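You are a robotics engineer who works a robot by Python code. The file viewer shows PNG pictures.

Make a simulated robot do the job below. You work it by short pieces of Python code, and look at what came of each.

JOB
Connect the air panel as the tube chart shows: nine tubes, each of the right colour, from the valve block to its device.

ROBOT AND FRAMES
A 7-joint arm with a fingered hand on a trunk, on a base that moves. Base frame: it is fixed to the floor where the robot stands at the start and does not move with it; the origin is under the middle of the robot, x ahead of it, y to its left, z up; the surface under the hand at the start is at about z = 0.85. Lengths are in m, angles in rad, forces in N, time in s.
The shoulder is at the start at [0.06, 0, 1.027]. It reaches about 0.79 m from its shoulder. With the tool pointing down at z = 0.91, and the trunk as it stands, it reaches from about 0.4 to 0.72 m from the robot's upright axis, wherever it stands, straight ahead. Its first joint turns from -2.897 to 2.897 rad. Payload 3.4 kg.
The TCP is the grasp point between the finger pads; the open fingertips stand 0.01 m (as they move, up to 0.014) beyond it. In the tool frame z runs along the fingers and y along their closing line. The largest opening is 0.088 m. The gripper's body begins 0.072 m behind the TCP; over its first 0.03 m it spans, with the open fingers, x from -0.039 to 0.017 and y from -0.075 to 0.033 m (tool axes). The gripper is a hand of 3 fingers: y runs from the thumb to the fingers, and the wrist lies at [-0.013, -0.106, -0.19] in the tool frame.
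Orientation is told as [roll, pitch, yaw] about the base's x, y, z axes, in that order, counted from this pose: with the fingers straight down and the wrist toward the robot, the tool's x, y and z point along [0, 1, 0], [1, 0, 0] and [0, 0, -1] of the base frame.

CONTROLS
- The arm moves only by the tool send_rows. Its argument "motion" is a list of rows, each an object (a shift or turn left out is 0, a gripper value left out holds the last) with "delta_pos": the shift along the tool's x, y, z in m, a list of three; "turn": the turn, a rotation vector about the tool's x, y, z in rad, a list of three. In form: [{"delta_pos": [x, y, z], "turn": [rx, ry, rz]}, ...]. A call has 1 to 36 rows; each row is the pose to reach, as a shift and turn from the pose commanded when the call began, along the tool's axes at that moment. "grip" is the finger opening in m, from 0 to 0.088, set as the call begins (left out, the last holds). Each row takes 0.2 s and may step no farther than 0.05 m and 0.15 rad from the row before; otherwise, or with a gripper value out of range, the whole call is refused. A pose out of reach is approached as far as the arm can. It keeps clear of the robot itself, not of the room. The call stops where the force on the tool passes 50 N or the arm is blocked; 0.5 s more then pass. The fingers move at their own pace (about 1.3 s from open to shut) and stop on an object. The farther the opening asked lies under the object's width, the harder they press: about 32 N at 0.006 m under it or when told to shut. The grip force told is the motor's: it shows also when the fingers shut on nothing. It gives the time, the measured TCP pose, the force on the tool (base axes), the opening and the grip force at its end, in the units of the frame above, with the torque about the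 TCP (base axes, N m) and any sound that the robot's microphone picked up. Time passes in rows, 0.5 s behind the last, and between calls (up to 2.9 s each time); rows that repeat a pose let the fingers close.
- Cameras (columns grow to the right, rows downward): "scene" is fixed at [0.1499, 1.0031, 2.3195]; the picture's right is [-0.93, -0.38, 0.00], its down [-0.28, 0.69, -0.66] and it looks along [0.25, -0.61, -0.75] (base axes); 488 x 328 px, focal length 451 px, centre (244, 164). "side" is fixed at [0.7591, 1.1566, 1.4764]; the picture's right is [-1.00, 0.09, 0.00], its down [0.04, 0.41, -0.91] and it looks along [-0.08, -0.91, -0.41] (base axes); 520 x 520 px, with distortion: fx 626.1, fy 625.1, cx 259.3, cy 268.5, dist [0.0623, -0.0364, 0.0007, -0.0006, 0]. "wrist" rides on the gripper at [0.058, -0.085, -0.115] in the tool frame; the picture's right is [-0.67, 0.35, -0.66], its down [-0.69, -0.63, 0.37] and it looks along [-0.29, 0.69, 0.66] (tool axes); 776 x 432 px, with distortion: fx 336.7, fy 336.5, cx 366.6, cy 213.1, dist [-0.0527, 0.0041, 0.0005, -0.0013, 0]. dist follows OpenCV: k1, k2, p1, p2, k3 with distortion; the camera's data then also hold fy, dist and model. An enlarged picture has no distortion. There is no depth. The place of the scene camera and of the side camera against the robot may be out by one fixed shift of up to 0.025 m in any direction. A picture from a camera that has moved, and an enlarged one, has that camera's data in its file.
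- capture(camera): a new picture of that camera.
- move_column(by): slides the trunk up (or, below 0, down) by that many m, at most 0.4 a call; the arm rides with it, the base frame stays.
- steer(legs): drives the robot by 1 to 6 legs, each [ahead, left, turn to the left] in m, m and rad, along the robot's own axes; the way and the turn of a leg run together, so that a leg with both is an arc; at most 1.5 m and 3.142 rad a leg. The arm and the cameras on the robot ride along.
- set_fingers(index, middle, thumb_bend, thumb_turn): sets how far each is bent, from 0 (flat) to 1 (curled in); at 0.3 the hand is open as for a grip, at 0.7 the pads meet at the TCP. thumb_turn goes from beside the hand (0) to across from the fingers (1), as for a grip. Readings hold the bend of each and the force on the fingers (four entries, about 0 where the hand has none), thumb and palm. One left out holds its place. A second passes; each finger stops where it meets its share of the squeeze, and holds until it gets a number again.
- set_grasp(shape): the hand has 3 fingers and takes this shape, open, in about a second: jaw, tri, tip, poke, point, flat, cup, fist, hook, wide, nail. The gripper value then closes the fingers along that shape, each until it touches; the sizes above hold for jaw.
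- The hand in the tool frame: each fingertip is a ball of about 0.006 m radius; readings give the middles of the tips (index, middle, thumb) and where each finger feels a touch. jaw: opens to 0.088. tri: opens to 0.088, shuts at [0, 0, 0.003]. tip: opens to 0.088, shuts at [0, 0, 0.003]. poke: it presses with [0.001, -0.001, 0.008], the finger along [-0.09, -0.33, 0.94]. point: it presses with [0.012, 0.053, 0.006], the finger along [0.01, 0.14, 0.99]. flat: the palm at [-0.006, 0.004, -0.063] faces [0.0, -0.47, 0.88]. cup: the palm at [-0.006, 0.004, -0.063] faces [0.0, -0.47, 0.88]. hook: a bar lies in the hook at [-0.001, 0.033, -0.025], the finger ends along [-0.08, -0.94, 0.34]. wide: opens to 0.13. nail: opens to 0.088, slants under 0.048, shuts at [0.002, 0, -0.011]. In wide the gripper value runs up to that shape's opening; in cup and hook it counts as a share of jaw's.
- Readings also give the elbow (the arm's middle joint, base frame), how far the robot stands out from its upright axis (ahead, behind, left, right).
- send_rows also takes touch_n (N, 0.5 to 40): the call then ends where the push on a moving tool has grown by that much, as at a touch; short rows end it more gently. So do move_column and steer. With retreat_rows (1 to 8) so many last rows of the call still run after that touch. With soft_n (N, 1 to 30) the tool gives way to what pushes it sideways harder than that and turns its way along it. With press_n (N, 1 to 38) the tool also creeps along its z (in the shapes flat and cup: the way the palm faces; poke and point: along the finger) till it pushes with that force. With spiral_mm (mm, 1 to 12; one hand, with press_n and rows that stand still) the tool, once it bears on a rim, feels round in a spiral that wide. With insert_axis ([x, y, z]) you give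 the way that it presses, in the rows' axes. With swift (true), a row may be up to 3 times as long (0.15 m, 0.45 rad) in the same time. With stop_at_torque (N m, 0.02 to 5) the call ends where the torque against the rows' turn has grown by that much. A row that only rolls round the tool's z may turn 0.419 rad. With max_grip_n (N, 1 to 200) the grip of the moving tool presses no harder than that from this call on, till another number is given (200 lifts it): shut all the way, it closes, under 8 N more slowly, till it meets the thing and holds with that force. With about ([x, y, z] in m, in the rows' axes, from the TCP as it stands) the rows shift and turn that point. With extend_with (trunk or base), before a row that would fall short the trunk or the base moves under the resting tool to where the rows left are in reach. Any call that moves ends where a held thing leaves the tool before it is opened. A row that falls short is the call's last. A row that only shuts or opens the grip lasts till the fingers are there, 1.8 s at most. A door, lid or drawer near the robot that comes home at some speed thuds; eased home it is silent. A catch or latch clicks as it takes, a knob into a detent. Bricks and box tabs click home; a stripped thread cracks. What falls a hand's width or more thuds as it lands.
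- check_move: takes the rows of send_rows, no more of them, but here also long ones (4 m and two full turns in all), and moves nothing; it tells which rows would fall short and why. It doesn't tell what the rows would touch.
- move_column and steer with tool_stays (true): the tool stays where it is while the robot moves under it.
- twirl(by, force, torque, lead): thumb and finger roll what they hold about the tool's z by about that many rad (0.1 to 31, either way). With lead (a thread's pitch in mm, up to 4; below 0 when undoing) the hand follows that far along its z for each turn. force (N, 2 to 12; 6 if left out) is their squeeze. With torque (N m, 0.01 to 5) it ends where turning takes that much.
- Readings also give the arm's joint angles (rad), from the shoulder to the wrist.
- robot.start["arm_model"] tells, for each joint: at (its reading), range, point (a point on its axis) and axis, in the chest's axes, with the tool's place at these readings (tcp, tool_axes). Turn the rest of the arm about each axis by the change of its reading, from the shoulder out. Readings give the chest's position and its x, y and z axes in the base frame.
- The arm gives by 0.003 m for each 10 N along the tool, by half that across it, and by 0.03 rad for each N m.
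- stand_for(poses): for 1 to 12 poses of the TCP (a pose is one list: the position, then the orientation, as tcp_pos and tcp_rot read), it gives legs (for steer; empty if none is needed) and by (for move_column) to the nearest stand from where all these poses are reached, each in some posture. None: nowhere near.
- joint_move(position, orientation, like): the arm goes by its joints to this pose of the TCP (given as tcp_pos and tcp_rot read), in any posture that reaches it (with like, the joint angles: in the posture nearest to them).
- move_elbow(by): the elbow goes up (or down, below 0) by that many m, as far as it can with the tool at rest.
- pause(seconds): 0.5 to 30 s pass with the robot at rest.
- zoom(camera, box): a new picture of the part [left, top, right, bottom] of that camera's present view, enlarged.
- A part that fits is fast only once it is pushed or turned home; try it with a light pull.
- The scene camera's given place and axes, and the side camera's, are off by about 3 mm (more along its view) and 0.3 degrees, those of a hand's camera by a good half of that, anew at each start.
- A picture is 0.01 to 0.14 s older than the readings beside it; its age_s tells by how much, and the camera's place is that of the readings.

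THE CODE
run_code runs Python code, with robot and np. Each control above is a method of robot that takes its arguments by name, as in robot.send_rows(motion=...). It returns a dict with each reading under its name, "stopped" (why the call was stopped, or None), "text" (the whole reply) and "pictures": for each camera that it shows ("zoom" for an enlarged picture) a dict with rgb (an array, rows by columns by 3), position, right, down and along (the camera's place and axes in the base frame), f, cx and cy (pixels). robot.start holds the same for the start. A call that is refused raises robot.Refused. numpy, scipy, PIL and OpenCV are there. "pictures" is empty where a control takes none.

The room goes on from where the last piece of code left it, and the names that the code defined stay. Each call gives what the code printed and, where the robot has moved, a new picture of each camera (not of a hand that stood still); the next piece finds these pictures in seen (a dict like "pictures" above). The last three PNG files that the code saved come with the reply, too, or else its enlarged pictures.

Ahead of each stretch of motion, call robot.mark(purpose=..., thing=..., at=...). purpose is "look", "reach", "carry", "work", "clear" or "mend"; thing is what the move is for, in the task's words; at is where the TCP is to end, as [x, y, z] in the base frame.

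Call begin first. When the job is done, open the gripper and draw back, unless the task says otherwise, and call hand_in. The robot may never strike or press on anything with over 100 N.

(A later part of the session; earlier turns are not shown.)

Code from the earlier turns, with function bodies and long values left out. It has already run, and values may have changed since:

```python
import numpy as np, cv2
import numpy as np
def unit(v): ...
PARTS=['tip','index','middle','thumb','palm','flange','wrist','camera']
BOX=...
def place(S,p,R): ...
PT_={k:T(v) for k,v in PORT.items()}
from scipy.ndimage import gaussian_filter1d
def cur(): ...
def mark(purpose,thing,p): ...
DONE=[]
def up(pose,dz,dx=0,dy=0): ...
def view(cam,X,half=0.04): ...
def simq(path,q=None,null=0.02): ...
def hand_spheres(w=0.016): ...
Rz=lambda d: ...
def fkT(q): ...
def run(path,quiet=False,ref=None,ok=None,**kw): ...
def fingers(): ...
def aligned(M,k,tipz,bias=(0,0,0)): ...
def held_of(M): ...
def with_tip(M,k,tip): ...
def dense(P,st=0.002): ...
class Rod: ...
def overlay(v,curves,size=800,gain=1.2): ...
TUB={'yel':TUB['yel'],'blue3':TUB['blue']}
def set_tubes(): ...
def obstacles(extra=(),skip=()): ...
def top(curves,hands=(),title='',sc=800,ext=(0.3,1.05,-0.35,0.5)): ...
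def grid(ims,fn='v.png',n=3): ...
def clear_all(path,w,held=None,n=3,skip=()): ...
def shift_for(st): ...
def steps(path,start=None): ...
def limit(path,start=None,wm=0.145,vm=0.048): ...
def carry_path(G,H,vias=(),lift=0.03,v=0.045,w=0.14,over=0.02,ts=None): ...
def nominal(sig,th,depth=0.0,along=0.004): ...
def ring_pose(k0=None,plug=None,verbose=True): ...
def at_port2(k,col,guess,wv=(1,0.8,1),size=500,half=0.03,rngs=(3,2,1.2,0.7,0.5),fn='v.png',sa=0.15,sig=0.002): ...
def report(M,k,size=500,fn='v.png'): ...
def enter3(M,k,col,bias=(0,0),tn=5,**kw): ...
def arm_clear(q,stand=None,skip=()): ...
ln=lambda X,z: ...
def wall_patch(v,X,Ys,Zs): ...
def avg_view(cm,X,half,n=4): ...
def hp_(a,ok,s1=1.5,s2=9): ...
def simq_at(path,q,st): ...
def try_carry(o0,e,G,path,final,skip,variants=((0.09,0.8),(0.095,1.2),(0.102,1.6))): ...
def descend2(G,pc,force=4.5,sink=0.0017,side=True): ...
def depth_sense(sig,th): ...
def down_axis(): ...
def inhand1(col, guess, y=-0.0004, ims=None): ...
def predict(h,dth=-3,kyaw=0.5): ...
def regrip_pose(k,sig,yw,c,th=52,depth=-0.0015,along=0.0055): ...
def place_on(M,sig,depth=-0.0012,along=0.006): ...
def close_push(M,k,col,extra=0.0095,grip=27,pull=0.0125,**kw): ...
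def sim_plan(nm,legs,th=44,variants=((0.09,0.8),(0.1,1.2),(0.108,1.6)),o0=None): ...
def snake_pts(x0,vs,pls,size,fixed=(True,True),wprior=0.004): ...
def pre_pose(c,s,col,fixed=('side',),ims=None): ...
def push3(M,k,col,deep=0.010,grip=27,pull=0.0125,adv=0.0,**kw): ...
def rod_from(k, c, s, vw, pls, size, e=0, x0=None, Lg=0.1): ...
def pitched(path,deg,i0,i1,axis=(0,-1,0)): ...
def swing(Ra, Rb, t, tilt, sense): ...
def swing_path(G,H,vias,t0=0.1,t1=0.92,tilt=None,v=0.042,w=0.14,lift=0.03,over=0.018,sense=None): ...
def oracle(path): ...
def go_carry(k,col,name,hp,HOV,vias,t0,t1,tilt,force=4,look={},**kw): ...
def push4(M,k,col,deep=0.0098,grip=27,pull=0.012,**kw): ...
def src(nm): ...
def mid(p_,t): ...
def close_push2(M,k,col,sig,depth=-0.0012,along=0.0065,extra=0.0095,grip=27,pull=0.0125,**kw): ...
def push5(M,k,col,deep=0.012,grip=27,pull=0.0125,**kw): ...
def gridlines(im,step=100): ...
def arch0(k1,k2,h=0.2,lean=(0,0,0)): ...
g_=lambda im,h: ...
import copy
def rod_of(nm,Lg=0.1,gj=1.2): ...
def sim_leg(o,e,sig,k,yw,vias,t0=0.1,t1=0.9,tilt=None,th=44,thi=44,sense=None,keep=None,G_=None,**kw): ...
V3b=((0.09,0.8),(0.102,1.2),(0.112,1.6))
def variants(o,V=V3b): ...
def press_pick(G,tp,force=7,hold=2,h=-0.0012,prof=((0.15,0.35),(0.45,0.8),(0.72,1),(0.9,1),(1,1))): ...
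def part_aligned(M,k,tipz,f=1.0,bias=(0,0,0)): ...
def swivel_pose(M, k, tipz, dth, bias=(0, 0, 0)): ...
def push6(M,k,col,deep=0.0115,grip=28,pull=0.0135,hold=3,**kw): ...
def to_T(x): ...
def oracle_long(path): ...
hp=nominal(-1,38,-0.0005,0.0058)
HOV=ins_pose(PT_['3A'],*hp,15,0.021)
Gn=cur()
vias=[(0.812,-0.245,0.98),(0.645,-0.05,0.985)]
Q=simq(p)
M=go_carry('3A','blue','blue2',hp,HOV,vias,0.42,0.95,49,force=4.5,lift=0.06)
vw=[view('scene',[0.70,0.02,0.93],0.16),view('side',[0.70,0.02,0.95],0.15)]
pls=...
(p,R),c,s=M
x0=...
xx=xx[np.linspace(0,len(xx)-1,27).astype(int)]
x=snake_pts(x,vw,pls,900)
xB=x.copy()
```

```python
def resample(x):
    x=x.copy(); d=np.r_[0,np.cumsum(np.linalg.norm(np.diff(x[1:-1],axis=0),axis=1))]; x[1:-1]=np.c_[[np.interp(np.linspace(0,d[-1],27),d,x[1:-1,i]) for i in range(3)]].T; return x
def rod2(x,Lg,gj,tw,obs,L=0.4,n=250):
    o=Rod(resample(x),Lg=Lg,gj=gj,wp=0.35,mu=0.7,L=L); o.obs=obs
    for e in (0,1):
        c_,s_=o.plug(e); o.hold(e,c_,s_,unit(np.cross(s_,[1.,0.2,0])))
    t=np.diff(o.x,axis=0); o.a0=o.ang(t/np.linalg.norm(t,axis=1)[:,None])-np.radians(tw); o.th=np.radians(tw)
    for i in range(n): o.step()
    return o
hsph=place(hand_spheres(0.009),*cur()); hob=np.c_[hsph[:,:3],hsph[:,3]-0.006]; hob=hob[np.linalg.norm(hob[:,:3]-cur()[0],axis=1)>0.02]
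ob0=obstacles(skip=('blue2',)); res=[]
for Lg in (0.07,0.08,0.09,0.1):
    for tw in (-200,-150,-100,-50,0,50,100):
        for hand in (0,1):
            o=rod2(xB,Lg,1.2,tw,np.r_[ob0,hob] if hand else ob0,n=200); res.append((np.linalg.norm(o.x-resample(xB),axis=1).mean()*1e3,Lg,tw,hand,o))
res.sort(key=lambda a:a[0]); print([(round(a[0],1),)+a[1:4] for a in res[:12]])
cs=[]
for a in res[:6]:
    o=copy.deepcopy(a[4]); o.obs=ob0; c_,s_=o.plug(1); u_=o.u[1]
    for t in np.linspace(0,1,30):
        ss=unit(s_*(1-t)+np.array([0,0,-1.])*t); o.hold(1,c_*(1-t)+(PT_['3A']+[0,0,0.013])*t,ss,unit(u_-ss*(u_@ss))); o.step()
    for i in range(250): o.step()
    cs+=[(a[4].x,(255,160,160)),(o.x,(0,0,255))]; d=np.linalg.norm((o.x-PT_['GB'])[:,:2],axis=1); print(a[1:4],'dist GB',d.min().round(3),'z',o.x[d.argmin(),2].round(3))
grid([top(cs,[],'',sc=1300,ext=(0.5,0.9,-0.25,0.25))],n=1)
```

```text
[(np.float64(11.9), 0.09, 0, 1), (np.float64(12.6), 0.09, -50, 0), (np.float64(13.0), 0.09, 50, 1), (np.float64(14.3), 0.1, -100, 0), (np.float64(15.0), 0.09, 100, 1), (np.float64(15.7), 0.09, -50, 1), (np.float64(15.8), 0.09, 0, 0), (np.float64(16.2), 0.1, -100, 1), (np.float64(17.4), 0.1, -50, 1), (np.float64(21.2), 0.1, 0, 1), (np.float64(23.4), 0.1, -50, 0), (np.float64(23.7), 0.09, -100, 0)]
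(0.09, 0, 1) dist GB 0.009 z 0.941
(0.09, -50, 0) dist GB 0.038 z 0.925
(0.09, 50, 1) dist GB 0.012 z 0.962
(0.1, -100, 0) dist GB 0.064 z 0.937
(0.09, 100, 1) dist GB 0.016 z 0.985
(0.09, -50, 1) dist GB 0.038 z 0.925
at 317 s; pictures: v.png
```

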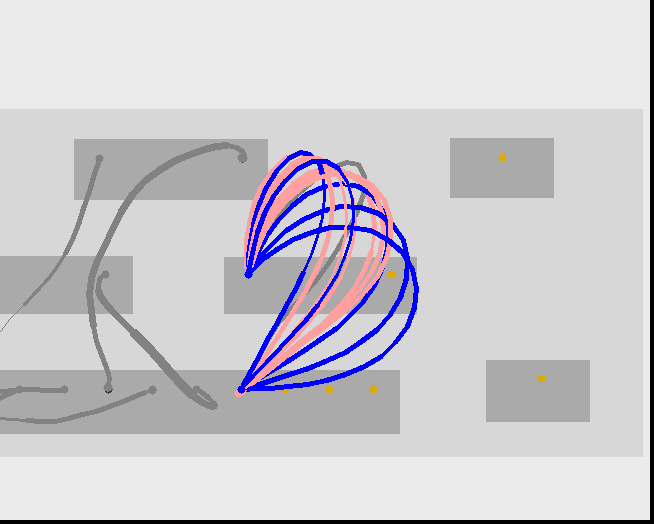

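```python
D_=dense(xB[1:-1],0.002); dd=np.linalg.norm(D_[:,None]-hsph[None,:,:3],axis=2)-hsph[None,:,3]-0.002; m=np.linalg.norm(D_-cur()[0],axis=1)>0.03; i,j=np.unravel_index(np.where(m[:,None],dd,1).argmin(),dd.shape); print('gap mm',dd[i,j]*1e3,D_[i],PARTS[int(hand_spheres(0.009)[j,4])])
for a in (res[1],res[3],res[0]):
    for dy in (-30,0,25):
        o=copy.deepcopy(a[4]); o.obs=ob0; c_,s_=o.plug(1); u_=o.u[1]
        for t in np.linspace(0,1,30):
            ss=unit(s_*(1-t)+np.array([0,0,-1.])*t); uu=Rz(dy*t)@u_; o.hold(1,c_*(1-t)+(PT_['3A']+[0,0,0.013])*t,ss,unit(uu-ss*(uu@ss))); o.step()
        for i_ in range(250): o.step()
        d=np.linalg.norm((o.x-PT_['GB'])[:,:2],axis=1); print(a[1:4],dy,'dist GB',d.min().round(3),'z',o.x[d.argmin(),2].round(3),round(np.degrees(o.th)))
ims=[overlay(view(cm,D_[i],0.035),[],600,gain=1.5) for cm in ('wrist','scene','side')]; grid(ims,n=3)
```

```text
gap mm -0.9980660454150126 [0.6365 0.0454 0.9737] index
(0.09, -50, 0) -30 dist GB 0.021 z 0.935 -70
(0.09, -50, 0) 0 dist GB 0.038 z 0.925 -63
(0.09, -50, 0) 25 dist GB 0.056 z 0.917 -54
(0.1, -100, 0) -30 dist GB 0.037 z 0.95 -90
(0.1, -100, 0) 0 dist GB 0.064 z 0.937 -65
(0.1, -100, 0) 25 dist GB 0.089 z 0.928 -33
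(0.09, 0, 1) -30 dist GB 0.008 z 0.953 -70
(0.09, 0, 1) 0 dist GB 0.009 z 0.941 -71
(0.09, 0, 1) 25 dist GB 0.024 z 0.934 -69
at 317 s; pictures: v.png
```

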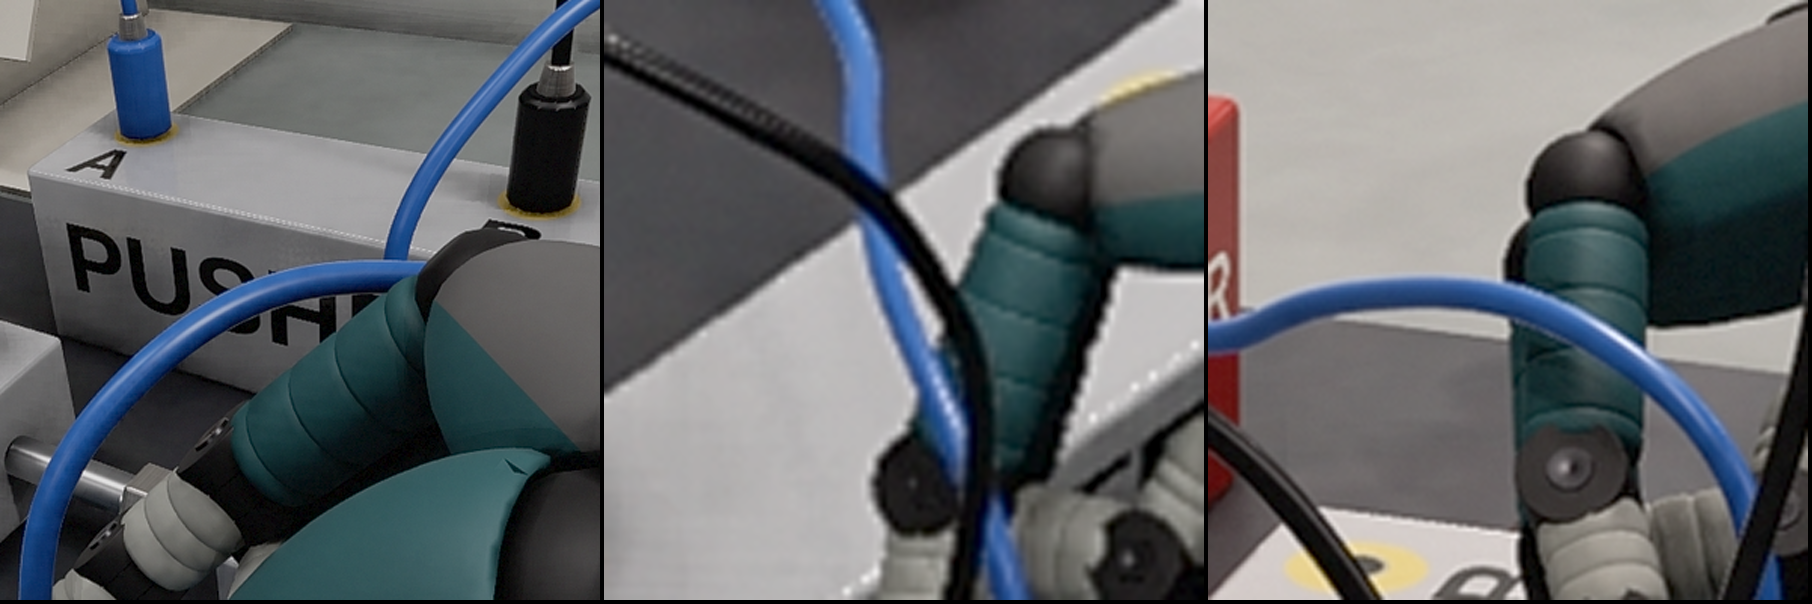

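```python
def yawed(P,k,dy):
    Rr=Rz(dy); return PT_[k]*[1,1,0]+Rr@(P[0]-PT_[k]*[1,1,0]),Rr@P[1]
for dy in (0,10,20,28):
    A=yawed(aligned(M,'3A',-0.004),'3A',dy); print(dy,[a[:3] for a in clear_all([A,up(A,-0.012)],0.012,n=5,skip=('blue2',))[0]],[a[:3] for a in clear_all([up(A,-0.008)],0.021,n=3,skip=('blue2',))[0]],oracle([A,up(A,-0.02)]))
```

```text
0 [('valve', 8, 'tip'), ('plug2B', 18, 'tip'), ('gate', 26, 'middle'), ('plugGA', 38, 'index'), ('plate', 45, 'tip')] [('valve', 12, 'tip'), ('plug2B', 19, 'tip'), ('gate', 29, 'middle')] every row is in reach
10 [('valve', 8, 'tip'), ('plug2B', 16, 'tip'), ('gate', 24, 'middle'), ('plugGA', 34, 'middle'), ('plate', 45, 'tip')] [('valve', 12, 'tip'), ('plug2B', 16, 'tip'), ('gate', 27, 'middle')] every row is in reach
20 [('valve', 8, 'tip'), ('plug2B', 14, 'tip'), ('gate', 23, 'middle'), ('plugGA', 29, 'middle'), ('plate', 45, 'tip')] [('valve', 12, 'tip'), ('plug2B', 13, 'tip'), ('gate', 26, 'middle')] every row is in reach
28 [('valve', 8, 'tip'), ('plug2B', 12, 'tip'), ('gate', 23, 'middle'), ('plugGA', 24, 'middle'), ('plate', 45, 'tip')] [('plug2B', 11, 'tip'), ('valve', 12, 'tip'), ('plugGA', 26, 'middle')] every row is in reach
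at 317 s; pictures: scene, wrist, side
```

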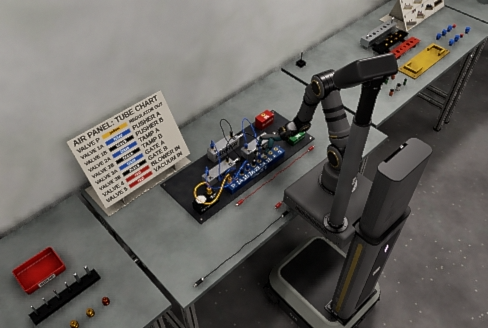

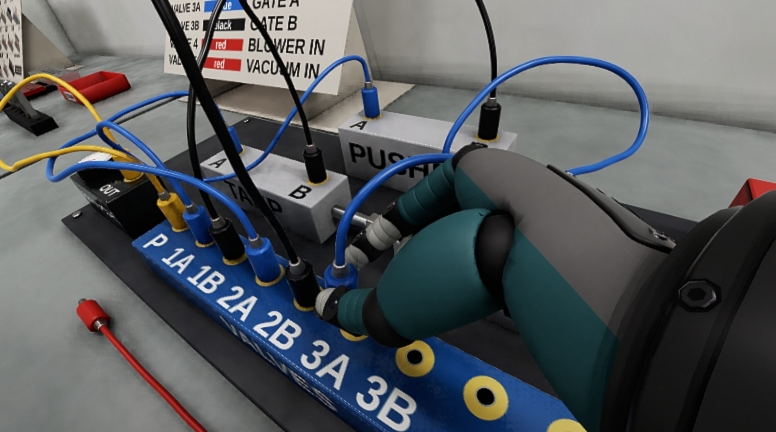

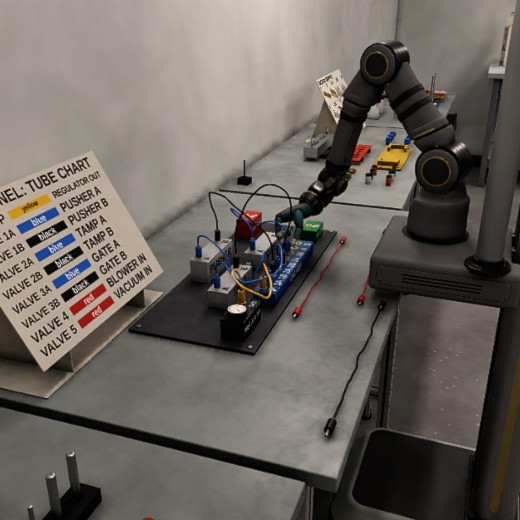

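```python
A=yawed(aligned(M,'3A',0.0045),'3A',22)
mark('work','blue tube into valve port 3A',A[0]-[0,0,0.0165])
r=run(limit([A],M[0],wm=0.14),ref=M[0]); fingers()
M=at_port2('3A','blue',held_of(M))
```

```text
t 318.3 stop None | tcp [0.6024 0.0628 0.9316] F [-0.8  0.6 -1.1] w 0.0072 gf 2.7 | chest z 1.1194 q [ 0.17  0.6  -0.06  2.09 -1.86 -1.13  1.52]
   err mm [ 0.3 -1.3  1.5] mrad [-4.6  0.3  2.2]
   tips [[0.0003, 0.0102, 0.0036], [-0.0002, -0.0129, 0.0028]] touch [[0.0002, 0.0068, 0.0043], None, [-0.0005, -0.0079, 0.0027]] [3.8, 0.1, 0.0, 0.1, 3.7, 0.0]
  reg 0.81 [0.3 0.  0. ]  rings ['3B', '3A'] shift [-0.3  0.3 -0.2] res 0.5 vs reading [ 0.7  0.3 -0.3]
 tip-port mm [-0.2  0.3  5.3] axis [-0.022  0.02  -1.   ] theta 45.2 yaw -2.3 along 6.2 depth -0.1 y -1.1
at 318 s; pictures: scene, wrist, side, v.png
```

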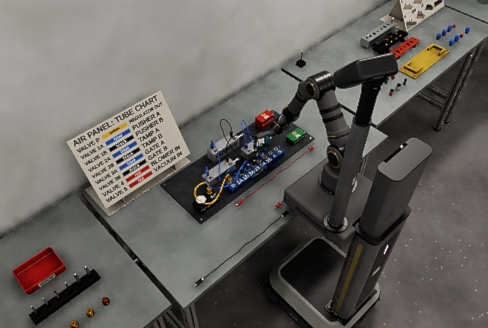

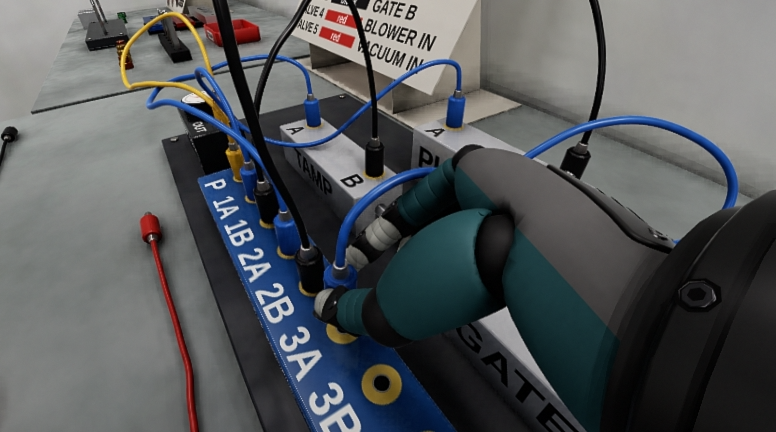

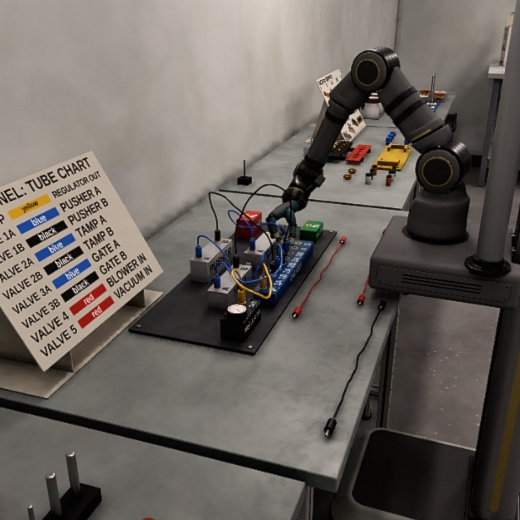

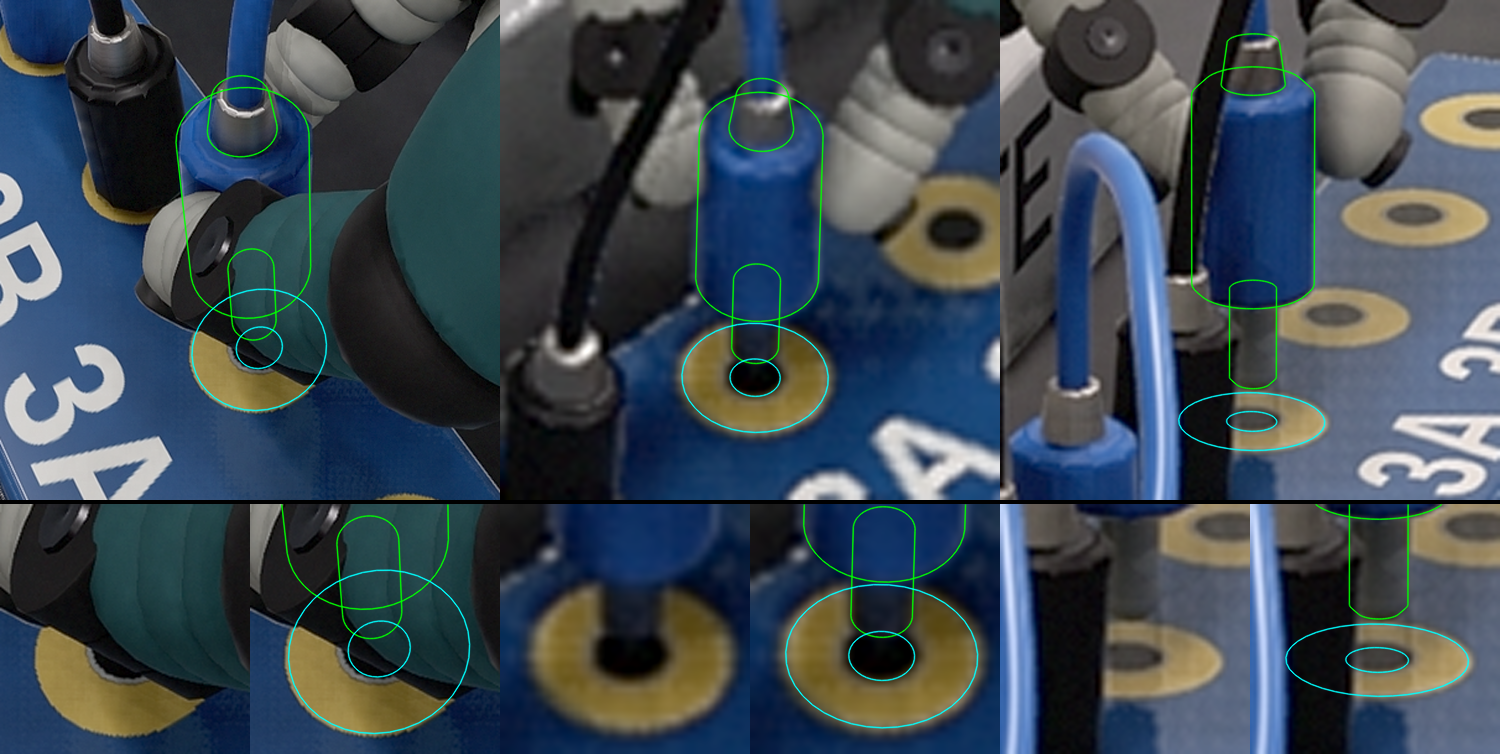

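```python
def enter4(M,k,col,bias=(0,0),tn=5,f=1.0,last=-0.0047,**kw):
    (p,R),c,s=M; h=(c+s*0.025-PT_[k])[2]; b=np.r_[bias,0]*1e-3
    zs=([0.004] if h>0.006 else [])+[0.0015,-0.0012,-0.0034,last]
    path=limit([part_aligned(M,k,z,f,b) for z in zs],M[0])
    r=run(path,ref=M[0],touch_n=tn); fingers()
    return at_port2(k,col,held_of(M),**kw)
M=enter4(M,'3A','blue',bias=(0.15,-0.1))
```

```text
t 319.6 stop None | tcp [0.6021 0.063  0.9217] F [-0.2 -0.3  1.8] w 0.0071 gf 3.2 | chest z 1.1195 q [ 0.16  0.62 -0.06  2.1  -1.84 -1.1   1.47]
   err mm [-0.7 -0.3  0.3] mrad [4.6 2.8 0.2]
   tips [[0.0003, 0.0102, 0.0036], [-0.0002, -0.0129, 0.0028]] touch [[0.0003, 0.0055, 0.003], None, [-0.0001, -0.0078, 0.0025]] [4.2, 0.0, 0.1, 0.0, 4.0, 0.0]
  reg 0.81 [0.9 0.6 0. ]  rings ['3B', '3A'] shift [-0.8 -0.3 -0.4] res 0.3 vs reading [0.6 1.  0.1]
 tip-port mm [ 0.4 -1.3 -3.2] axis [ 0.013 -0.042 -0.999] theta 42.7 yaw -3.2 along 5.1 depth -0.5 y -1.5
at 320 s; pictures: scene, wrist, side, v.png
```

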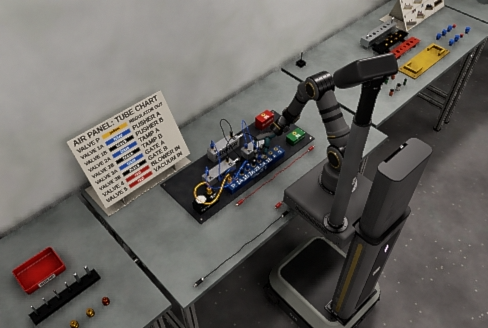

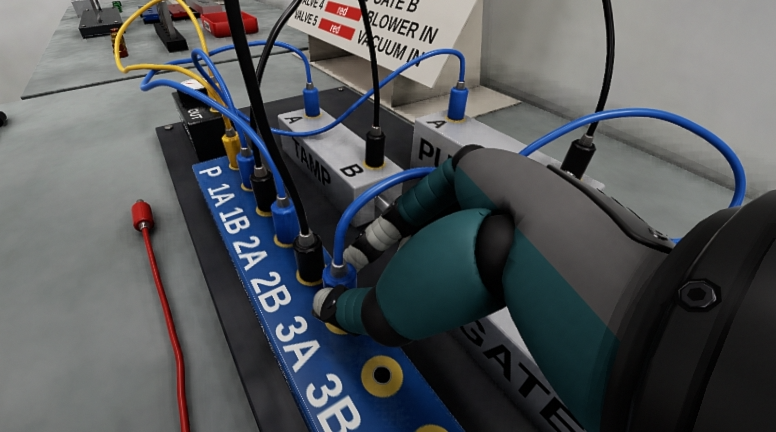

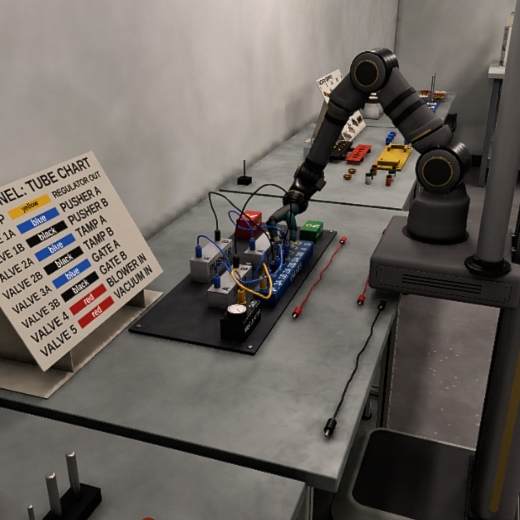

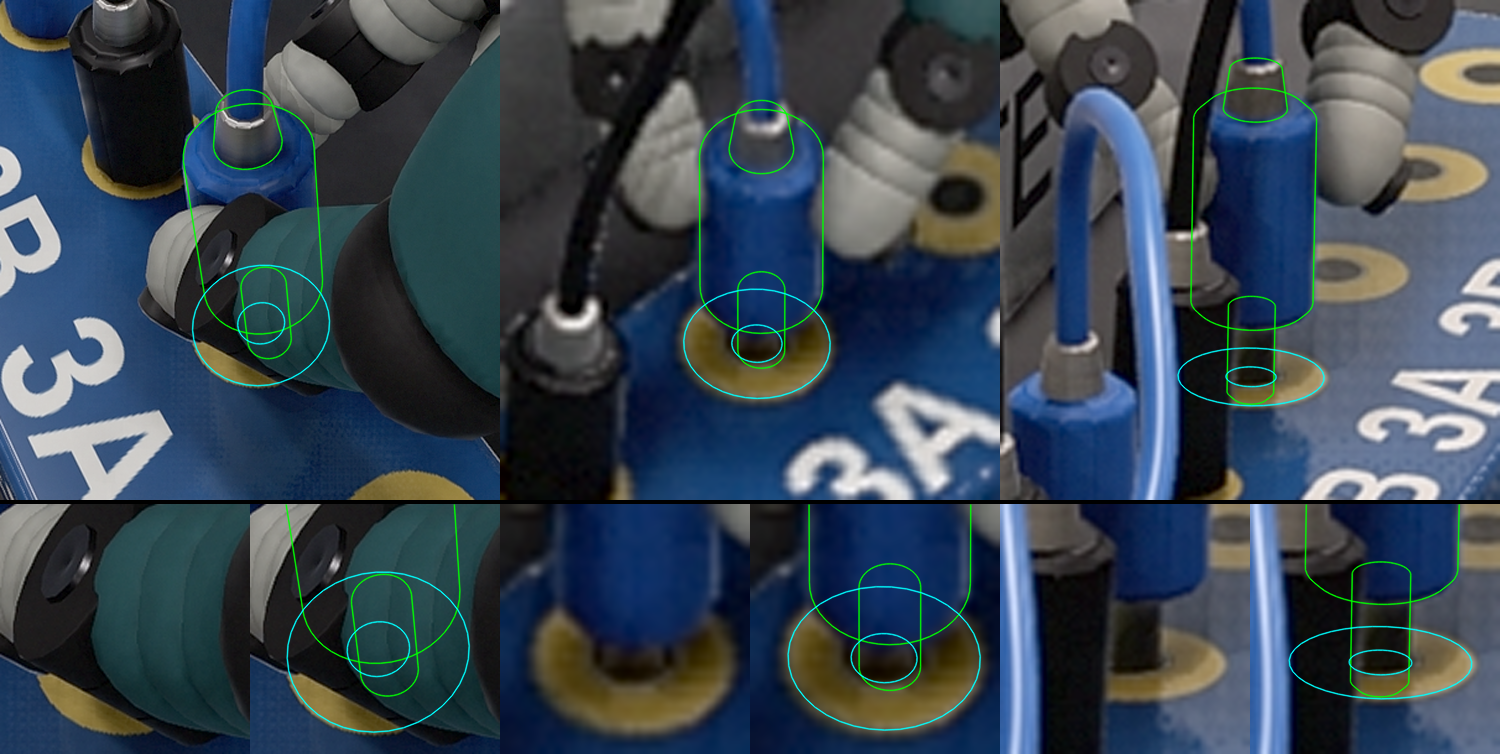

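```python
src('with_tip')
snap,M=push6(with_tip(M,'3A',(0.2,-0.5,-3.3)),'3A','blue',deep=0.0108,pull=0.0125)
```

```text
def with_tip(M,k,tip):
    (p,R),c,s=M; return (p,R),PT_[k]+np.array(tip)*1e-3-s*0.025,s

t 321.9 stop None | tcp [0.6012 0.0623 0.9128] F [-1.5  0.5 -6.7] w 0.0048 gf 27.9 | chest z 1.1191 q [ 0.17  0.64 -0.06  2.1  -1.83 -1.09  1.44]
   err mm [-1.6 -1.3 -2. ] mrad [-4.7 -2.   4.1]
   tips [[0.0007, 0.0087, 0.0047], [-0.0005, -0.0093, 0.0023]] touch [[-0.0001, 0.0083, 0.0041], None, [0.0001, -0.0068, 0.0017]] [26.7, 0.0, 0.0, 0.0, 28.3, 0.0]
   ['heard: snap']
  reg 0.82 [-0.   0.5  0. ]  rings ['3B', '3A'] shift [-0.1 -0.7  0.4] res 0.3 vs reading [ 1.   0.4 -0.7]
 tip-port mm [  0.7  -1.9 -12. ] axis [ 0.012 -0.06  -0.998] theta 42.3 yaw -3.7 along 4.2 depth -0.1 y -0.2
at 322 s; pictures: scene, wrist, side, v.png
```

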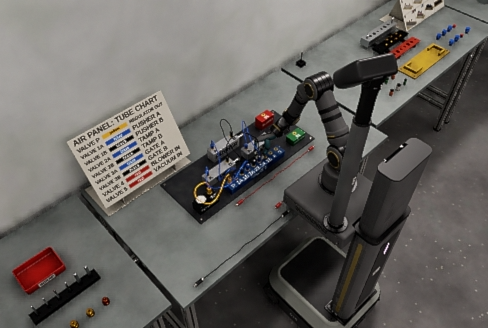

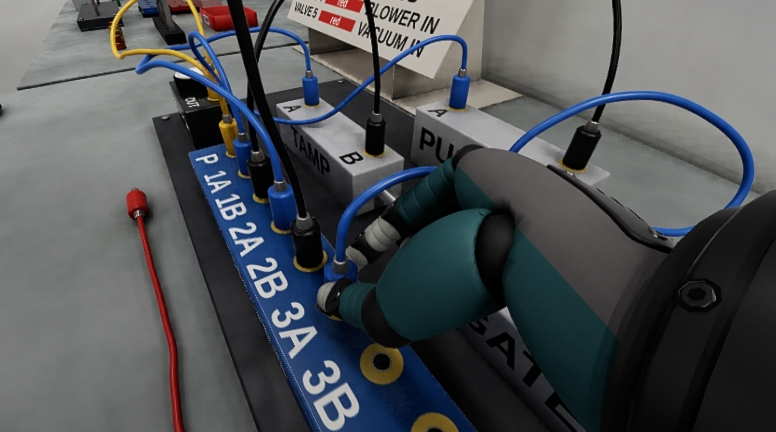

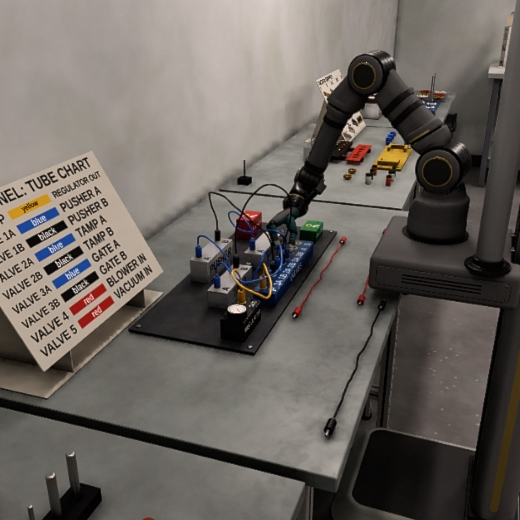

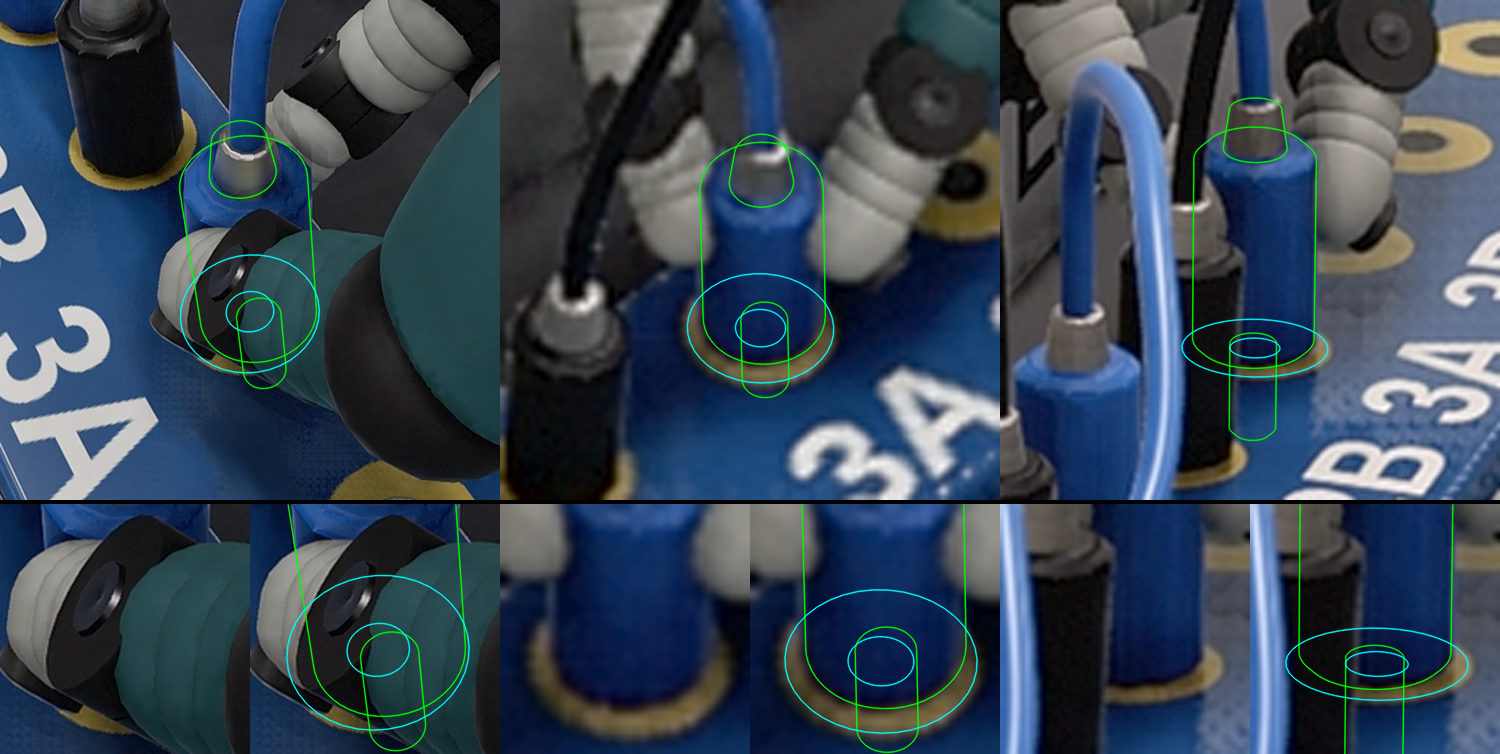

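```python
DONE.append('3A')
ob=rod_of('blk2',0.1); ims=[]
def plan2(o0,legs,lab,V=V3b,ext=(0.3,0.95,-0.42,0.62),sc=560):
    cs=[]; Hs=[]
    for q,col in zip(variants(o0,V),((255,0,0),(0,0,0),(0,0,255))):
        o=q
        for j,(e,sig,k,yw,vias,t0,t1,tilt) in enumerate(legs):
            keep=[]; o,G_,p,H_=sim_leg(o,e,sig,k,yw,vias,t0,t1,tilt,keep=keep)
            if j==0: cs.append((o.x,(255,170,170))); print(lab,len(p),'free',o.plug(1-e)[0].round(3),o.plug(1-e)[1].round(2),end=' ')
            if col==(0,0,0): Hs.append(H_); cl=clear_all(p[2:],0.009); Hs.append(G_); info=(info if j else [])+[(len(p),cl[0][:2],cl[1])]
        cs.append((o.x,col)); print('mid',o.x[14].round(2),'zmax',o.x[:,2].max().round(2),'tw',round(np.degrees(o.th)))
    print('   ',info)
    return top(cs,Hs,lab,sc=sc,ext=ext)
ims.append(plan2(ob,[(1,-1,'GB',-10,[(0.38,-0.05,0.92),(0.45,-0.2,0.95),(0.6,-0.13,0.98)],0.3,0.9,56),(0,1,'3B',122,[(0.46,0.1,0.95),(0.56,0.02,0.975)],0.1,0.88,None)],'A'))
ims.append(plan2(ob,[(1,-1,'3B',0,[(0.40,0.05,0.93),(0.53,-0.03,0.97)],0.15,0.9,56),(0,1,'GB',120,[(0.44,0.2,0.95),(0.5,-0.05,0.98),(0.63,-0.09,0.985)],0.3,0.9,None)],'B'))
ims.append(plan2(ob,[(1,-1,'3B',0,[(0.40,0.05,0.93),(0.53,-0.03,0.97)],0.15,0.9,56),(0,1,'GB',120,[(0.44,0.2,0.97),(0.52,0.0,1.02),(0.64,-0.07,1.0)],0.05,0.6,None)],'B2'))
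grid(ims,n=3)
```

```text
A 23 free [0.4   0.19  0.857] [-0.72  0.69  0.05] mid [ 0.57 -0.11  1.  ] zmax 1.01 tw -50
A 23 free [0.405 0.191 0.857] [-0.78  0.63  0.05] mid [0.67 0.04 1.08] zmax 1.08 tw -57
A 23 free [0.407 0.191 0.857] [-0.79  0.62  0.02] mid [0.65 0.   1.09] zmax 1.09 tw -53
    [(23, [('gate', 31, 'tip', 20), ('table', 41, 'tip', 0)], ('tube', 'blue2', 35.5, 'tip', 20)), (18, [('plug3A', 13, 'tip', 15), ('valve', 31, 'tip', 15)], ('tube', 'blue2', 16.6, 'tip', 14))]
B 18 free [0.396 0.336 0.857] [-0.43  0.9   0.05] mid [0.77 0.02 0.92] zmax 0.98 tw 134
B 18 free [0.398 0.334 0.857] [-0.44  0.9   0.06] mid [0.78 0.   0.94] zmax 0.99 tw 108
B 18 free [0.401 0.335 0.857] [-0.59  0.81  0.04] mid [ 0.77 -0.03  0.95] zmax 1.0 tw 87
    [(18, [('plug3A', 22, 'tip', 15), ('valve', 31, 'tip', 15)], ('tube', 'blue2', 23.8, 'index', 14)), (24, [('gate', 32, 'tip', 21), ('rodG', 44, 'tip', 21)], ('tube', 'blue2', 33.2, 'tip', 21))]
B2 18 free [0.396 0.336 0.857] [-0.43  0.9   0.05] mid [0.77 0.02 0.92] zmax 0.98 tw 134
B2 18 free [0.398 0.334 0.857] [-0.44  0.9   0.06] mid [0.78 0.   0.94] zmax 0.99 tw 108
B2 18 free [0.401 0.335 0.857] [-0.59  0.81  0.04] mid [ 0.77 -0.03  0.95] zmax 1.0 tw 87
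    [(18, [('plug3A', 22, 'tip', 15), ('valve', 31, 'tip', 15)], ('tube', 'blue2', 23.8, 'index', 14)), (24, [('gate', 32, 'tip', 21), ('rodG', 44, 'tip', 21)], ('tube', 'blue2', 33.2, 'tip', 21))]
at 322 s; pictures: v.png
```

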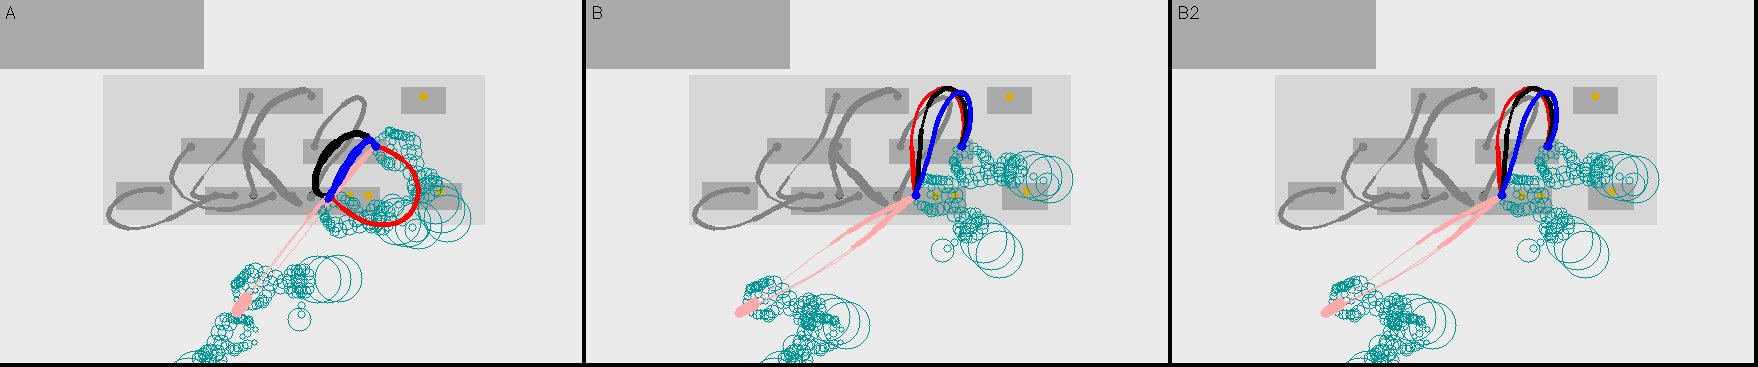

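```python
def sidev(curves,title='',sc=900,ext=(0.3,0.9,0.84,1.15)):
    x0,x1,z0,z1=ext; im=np.full((int((z1-z0)*sc),int((x1-x0)*sc),3),235,np.uint8); f=lambda p:(int((p[0]-x0)*sc),int((z1-p[2])*sc))
    for k in('valve','gate','blow'): b=BOX[k]; cv2.rectangle(im,f((b[0],0,0.851)),f((b[1],0,b[4])),(170,)*3,-1)
    for x,col in [(x,(130,130,130)) for x in TUB.values()]+list(curves):
        for i in range(len(x)-1): cv2.line(im,f(x[i]),f(x[i+1]),col,5 if i in(0,len(x)-2) else 1)
    return im
o1,_,_,_=sim_leg(ob,1,-1,'3B',0,[(0.40,0.05,0.93),(0.53,-0.03,0.97)],0.15,0.9,56)
ims=[];ims2=[]
for vias,t0,t1,yw in (([(0.44,0.2,0.95),(0.5,-0.05,0.98),(0.63,-0.09,0.985)],0.3,0.9,120),([(0.43,0.2,0.95),(0.47,-0.08,0.97),(0.6,-0.15,0.985)],0.2,0.8,120),([(0.45,0.22,0.97),(0.53,0.03,1.03),(0.64,-0.05,1.01)],0.1,0.8,105)):
    keep=[]; o,G_,p,H_=sim_leg(o1,0,1,'GB',yw,vias,t0,t1,None,keep=keep); n=len(keep); print(n,o.x[14].round(2))
    cs=[(x,(int(255*(1-i/n)),int(200*(1-i/n)),int(255*i/n))) for i,x in enumerate(keep)][::2]+[(o.x,(0,0,0))]
    ims.append(top(cs,[],'',sc=900,ext=(0.3,0.9,-0.28,0.38))); ims2.append(sidev(cs))
grid(ims+ims2,n=3)
```

```text
25 [0.78 0.   0.94]
26 [0.78 0.   0.94]
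22 [ 0.77 -0.01  0.93]
at 322 s; pictures: v.png
```

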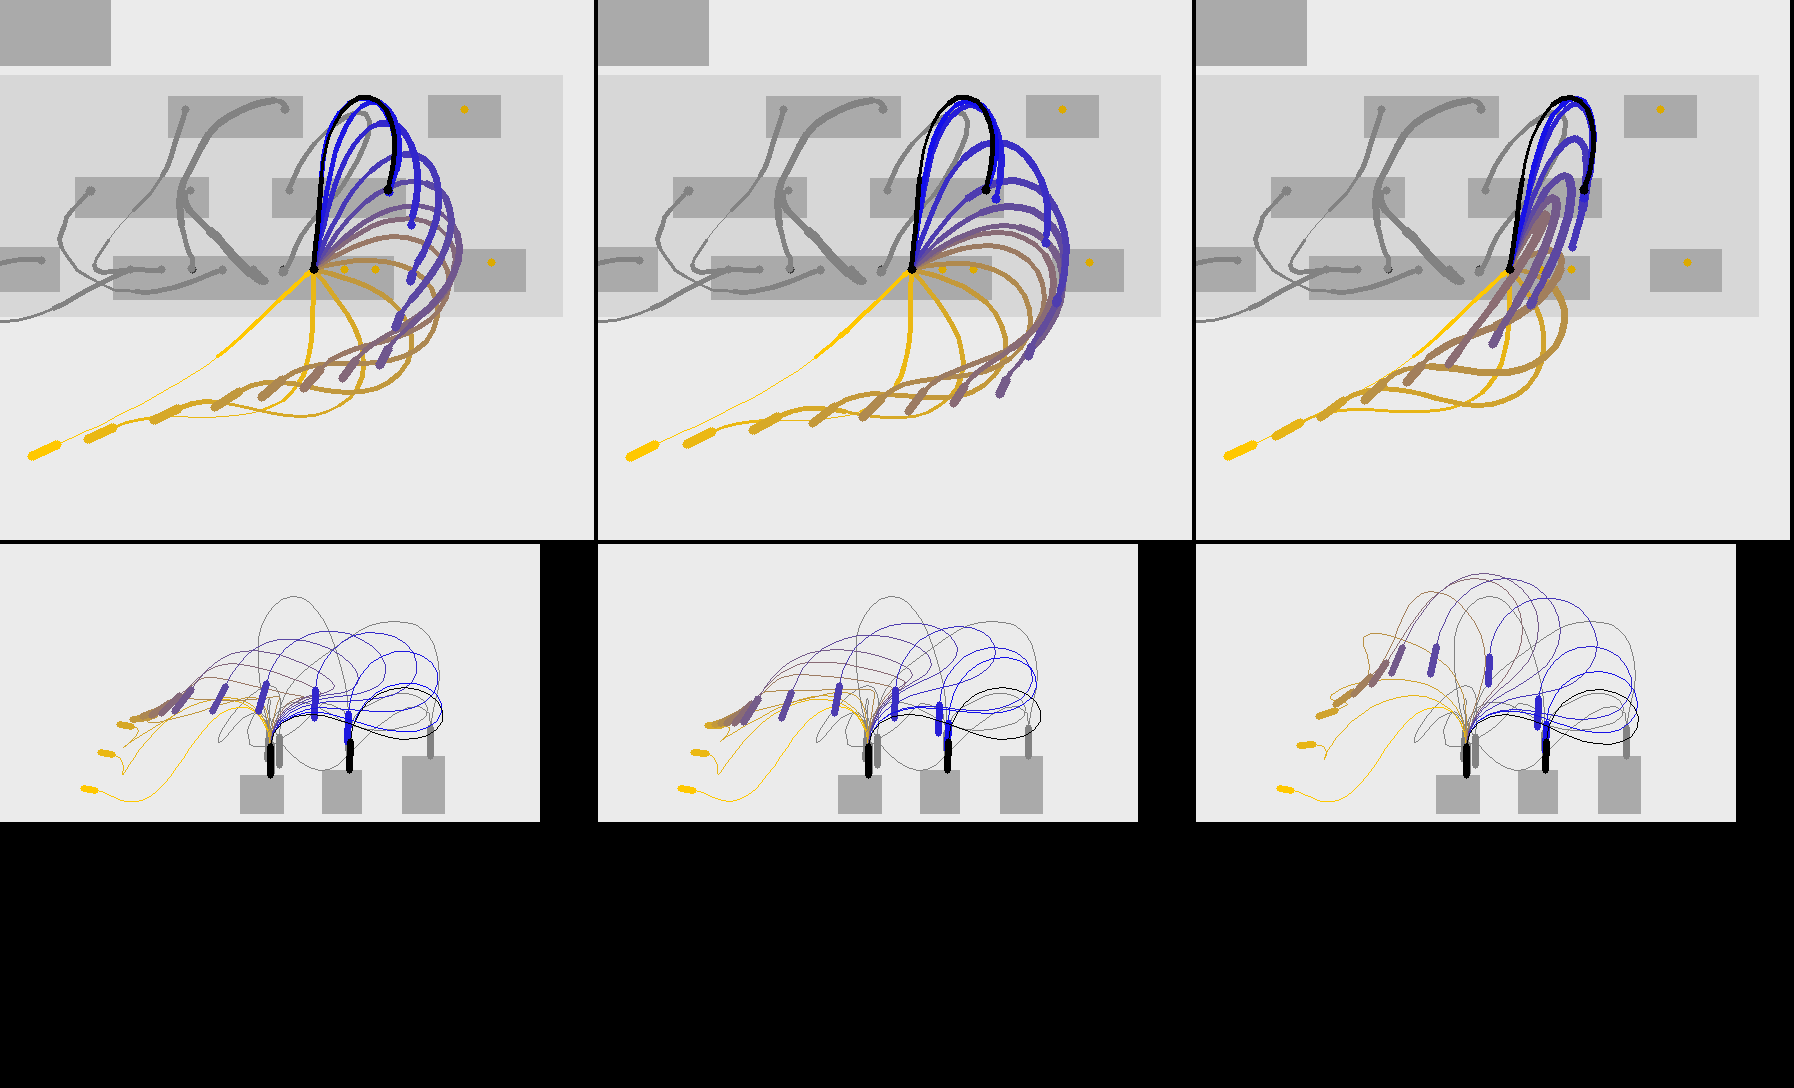

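```python
oB2,_,_,_=sim_leg(o1,0,1,'GB',120,[(0.44,0.2,0.95),(0.5,-0.05,0.98),(0.63,-0.09,0.985)],0.3,0.9,None)
TUB['blk2']=oB2.x.copy(); set_tubes(); D0=list(DONE); DONE+=['3B','GB']
r1=rod_of('red1',0.1); r2=rod_of('red2',0.1); ims=[]; ex=(0.3,0.98,-0.5,0.4)
ims.append(plan2(r1,[(1,-1,'4',0,[(0.53,-0.15,0.95),(0.58,-0.05,0.975)],0.1,0.9,56),(0,1,'BL',115,[(0.50,0.15,0.95),(0.54,-0.1,0.99),(0.70,-0.17,1.0)],0.25,0.9,None)],'r1 R4 LBL',ext=ex,sc=650))
ims.append(plan2(r1,[(0,1,'4',120,[(0.50,0.15,0.95),(0.55,0.0,0.975)],0.1,0.88,None),(1,-1,'BL',0,[(0.56,-0.3,0.97),(0.72,-0.22,1.0)],0.1,0.9,56)],'r1 L4 RBL',ext=ex,sc=650))
ims.append(plan2(r1,[(1,-1,'BL',-10,[(0.53,-0.26,0.93),(0.6,-0.3,0.97),(0.72,-0.22,1.0)],0.2,0.9,56),(0,1,'4',120,[(0.52,0.02,0.96),(0.57,-0.03,0.975)],0.1,0.88,None)],'r1 RBL L4',ext=ex,sc=650))
ims.append(plan2(r2,[(1,-1,'5',0,[(0.45,-0.22,0.95),(0.56,-0.09,0.975)],0.1,0.9,56),(0,1,'VA',115,[(0.43,0.05,0.95),(0.5,-0.16,0.98)],0.2,0.9,None)],'r2 R5 LVA',ext=ex,sc=650))
ims.append(plan2(r2,[(0,1,'5',120,[(0.44,0.08,0.95),(0.55,-0.04,0.975)],0.1,0.88,None),(1,-1,'VA',0,[(0.47,-0.3,0.96),(0.57,-0.22,0.98)],0.1,0.9,56)],'r2 L5 RVA',ext=ex,sc=650))
ims.append(plan2(r2,[(1,-1,'BL',-10,[(0.46,-0.3,0.93),(0.6,-0.28,0.98),(0.72,-0.2,1.0)],0.2,0.9,56),(0,1,'4',120,[(0.50,0.02,0.96),(0.57,-0.03,0.975)],0.1,0.88,None)],'r2 RBL L4',ext=ex,sc=650))
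DONE[:]=D0; del TUB['blk2']; set_tubes()
grid(ims,n=3)
```

```text
r1 R4 LBL 17 free [0.52  0.263 0.857] [0.01 1.   0.05] mid [0.77 0.01 0.99] zmax 1.01 tw 155
r1 R4 LBL 17 free [0.523 0.263 0.857] [0.3  0.95 0.05] mid [ 0.76 -0.    1.02] zmax 1.03 tw 181
r1 R4 LBL 17 free [0.524 0.263 0.857] [0.46 0.89 0.05] mid [ 0.77 -0.01  1.01] zmax 1.03 tw 172
    [(17, [('plug3B', 23, 'tip', 14), ('valve', 31, 'tip', 14)], ('tube', 'blk2', 28.5, 'tip', 14)), (26, [('blow', 32, 'tip', 23), ('valve', 51, 'tip', 0)], ('tube', 'blue1', 42.3, 'index', 0))]
r1 L4 RBL 22 free [ 0.51  -0.221  0.857] [-0.1  -0.99  0.04] mid [ 0.6  -0.12  0.95] zmax 0.98 tw 207
r1 L4 RBL 22 free [ 0.512 -0.223  0.857] [ 0.1  -0.99  0.05] mid [ 0.78 -0.01  0.96] zmax 1.0 tw 181
r1 L4 RBL 22 free [ 0.518 -0.222  0.857] [ 0.5  -0.87  0.06] mid [ 0.78 -0.01  0.98] zmax 1.01 tw 162
    [(22, [('plug3B', 12, 'tip', 19), ('valve', 31, 'tip', 19)], ('tube', 'blk2', 18.0, 'tip', 19)), (18, [('blow', 31, 'tip', 15), ('vac', 59, 'index', 0)], ('tube', 'blk2', 79.2, 'tip', 14))]
r1 RBL L4 19 free [0.527 0.092 0.857] [-0.11  0.99  0.02] mid [ 0.64 -0.15  1.03] zmax 1.03 tw -92
r1 RBL L4 19 free [0.527 0.097 0.857] [-0.17  0.99 -0.01] mid [ 0.68 -0.07  1.08] zmax 1.08 tw -105
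r1 RBL L4 19 free [0.528 0.102 0.859] [-0.24  0.96 -0.11] mid [ 0.67 -0.08  1.07] zmax 1.08 tw -97
    [(19, [('blow', 31, 'tip', 16), ('vac', 40, 'index', 0)], ('tube', 'blk2', 77.6, 'tip', 15)), (20, [('plug3B', 12, 'tip', 17), ('valve', 27, 'index', 0)], ('tube', 'blk2', 18.0, 'tip', 17))]
r2 R5 LVA 18 free [0.403 0.167 0.857] [0.04 1.   0.05] mid [ 0.74 -0.11  0.99] zmax 0.99 tw 83
r2 R5 LVA 18 free [0.402 0.175 0.857] [0.05 1.   0.06] mid [ 0.65 -0.1   1.08] zmax 1.08 tw 102
r2 R5 LVA 18 free [0.402 0.185 0.857] [0.03 1.   0.04] mid [ 0.61 -0.1   1.09] zmax 1.09 tw 104
    [(18, [('valve', 31, 'tip', 15), ('gate', 47, 'middle', 15)], ('tube', 'blk2', 52.1, 'index', 15)), (23, [('vac', 31, 'tip', 20), ('table', 62, 'tip', 0)], ('tube', 'blk2', 127.4, 'tip', 20))]
r2 L5 RVA 22 free [ 0.4   -0.298  0.857] [-0.47 -0.88  0.05] mid [ 0.48 -0.11  1.01] zmax 1.01 tw -35
r2 L5 RVA 22 free [ 0.396 -0.3    0.857] [-0.81 -0.58  0.06] mid [ 0.64 -0.09  1.09] zmax 1.09 tw -21
r2 L5 RVA 22 free [ 0.4   -0.305  0.857] [-0.87 -0.49  0.04] mid [ 0.62 -0.1   1.09] zmax 1.09 tw -13
    [(22, [('valve', 31, 'tip', 19), ('plug3B', 45, 'tip', 19)], ('tube', 'blk2', 51.5, 'tip', 19)), (21, [('vac', 31, 'tip', 18), ('table', 57, 'tip', 0)], ('tube', 'blk2', 127.2, 'tip', 18))]
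r2 RBL L4 19 free [0.454 0.049 0.857] [-0.76  0.65  0.02] mid [ 0.64 -0.14  1.03] zmax 1.04 tw -70
r2 RBL L4 19 free [0.46  0.049 0.857] [-0.83  0.56 -0.02] mid [ 0.68 -0.06  1.08] zmax 1.08 tw -72
r2 RBL L4 19 free [0.464 0.05  0.859] [-0.87  0.48 -0.11] mid [ 0.67 -0.08  1.07] zmax 1.08 tw -62
    [(19, [('blow', 31, 'tip', 16), ('table', 73, 'tip', 0)], ('tube', 'blk2', 77.4, 'tip', 15)), (17, [('plug3B', 12, 'tip', 14), ('valve', 31, 'tip', 14)], ('tube', 'blk2', 18.0, 'tip', 14))]
at 322 s; pictures: v.png
```

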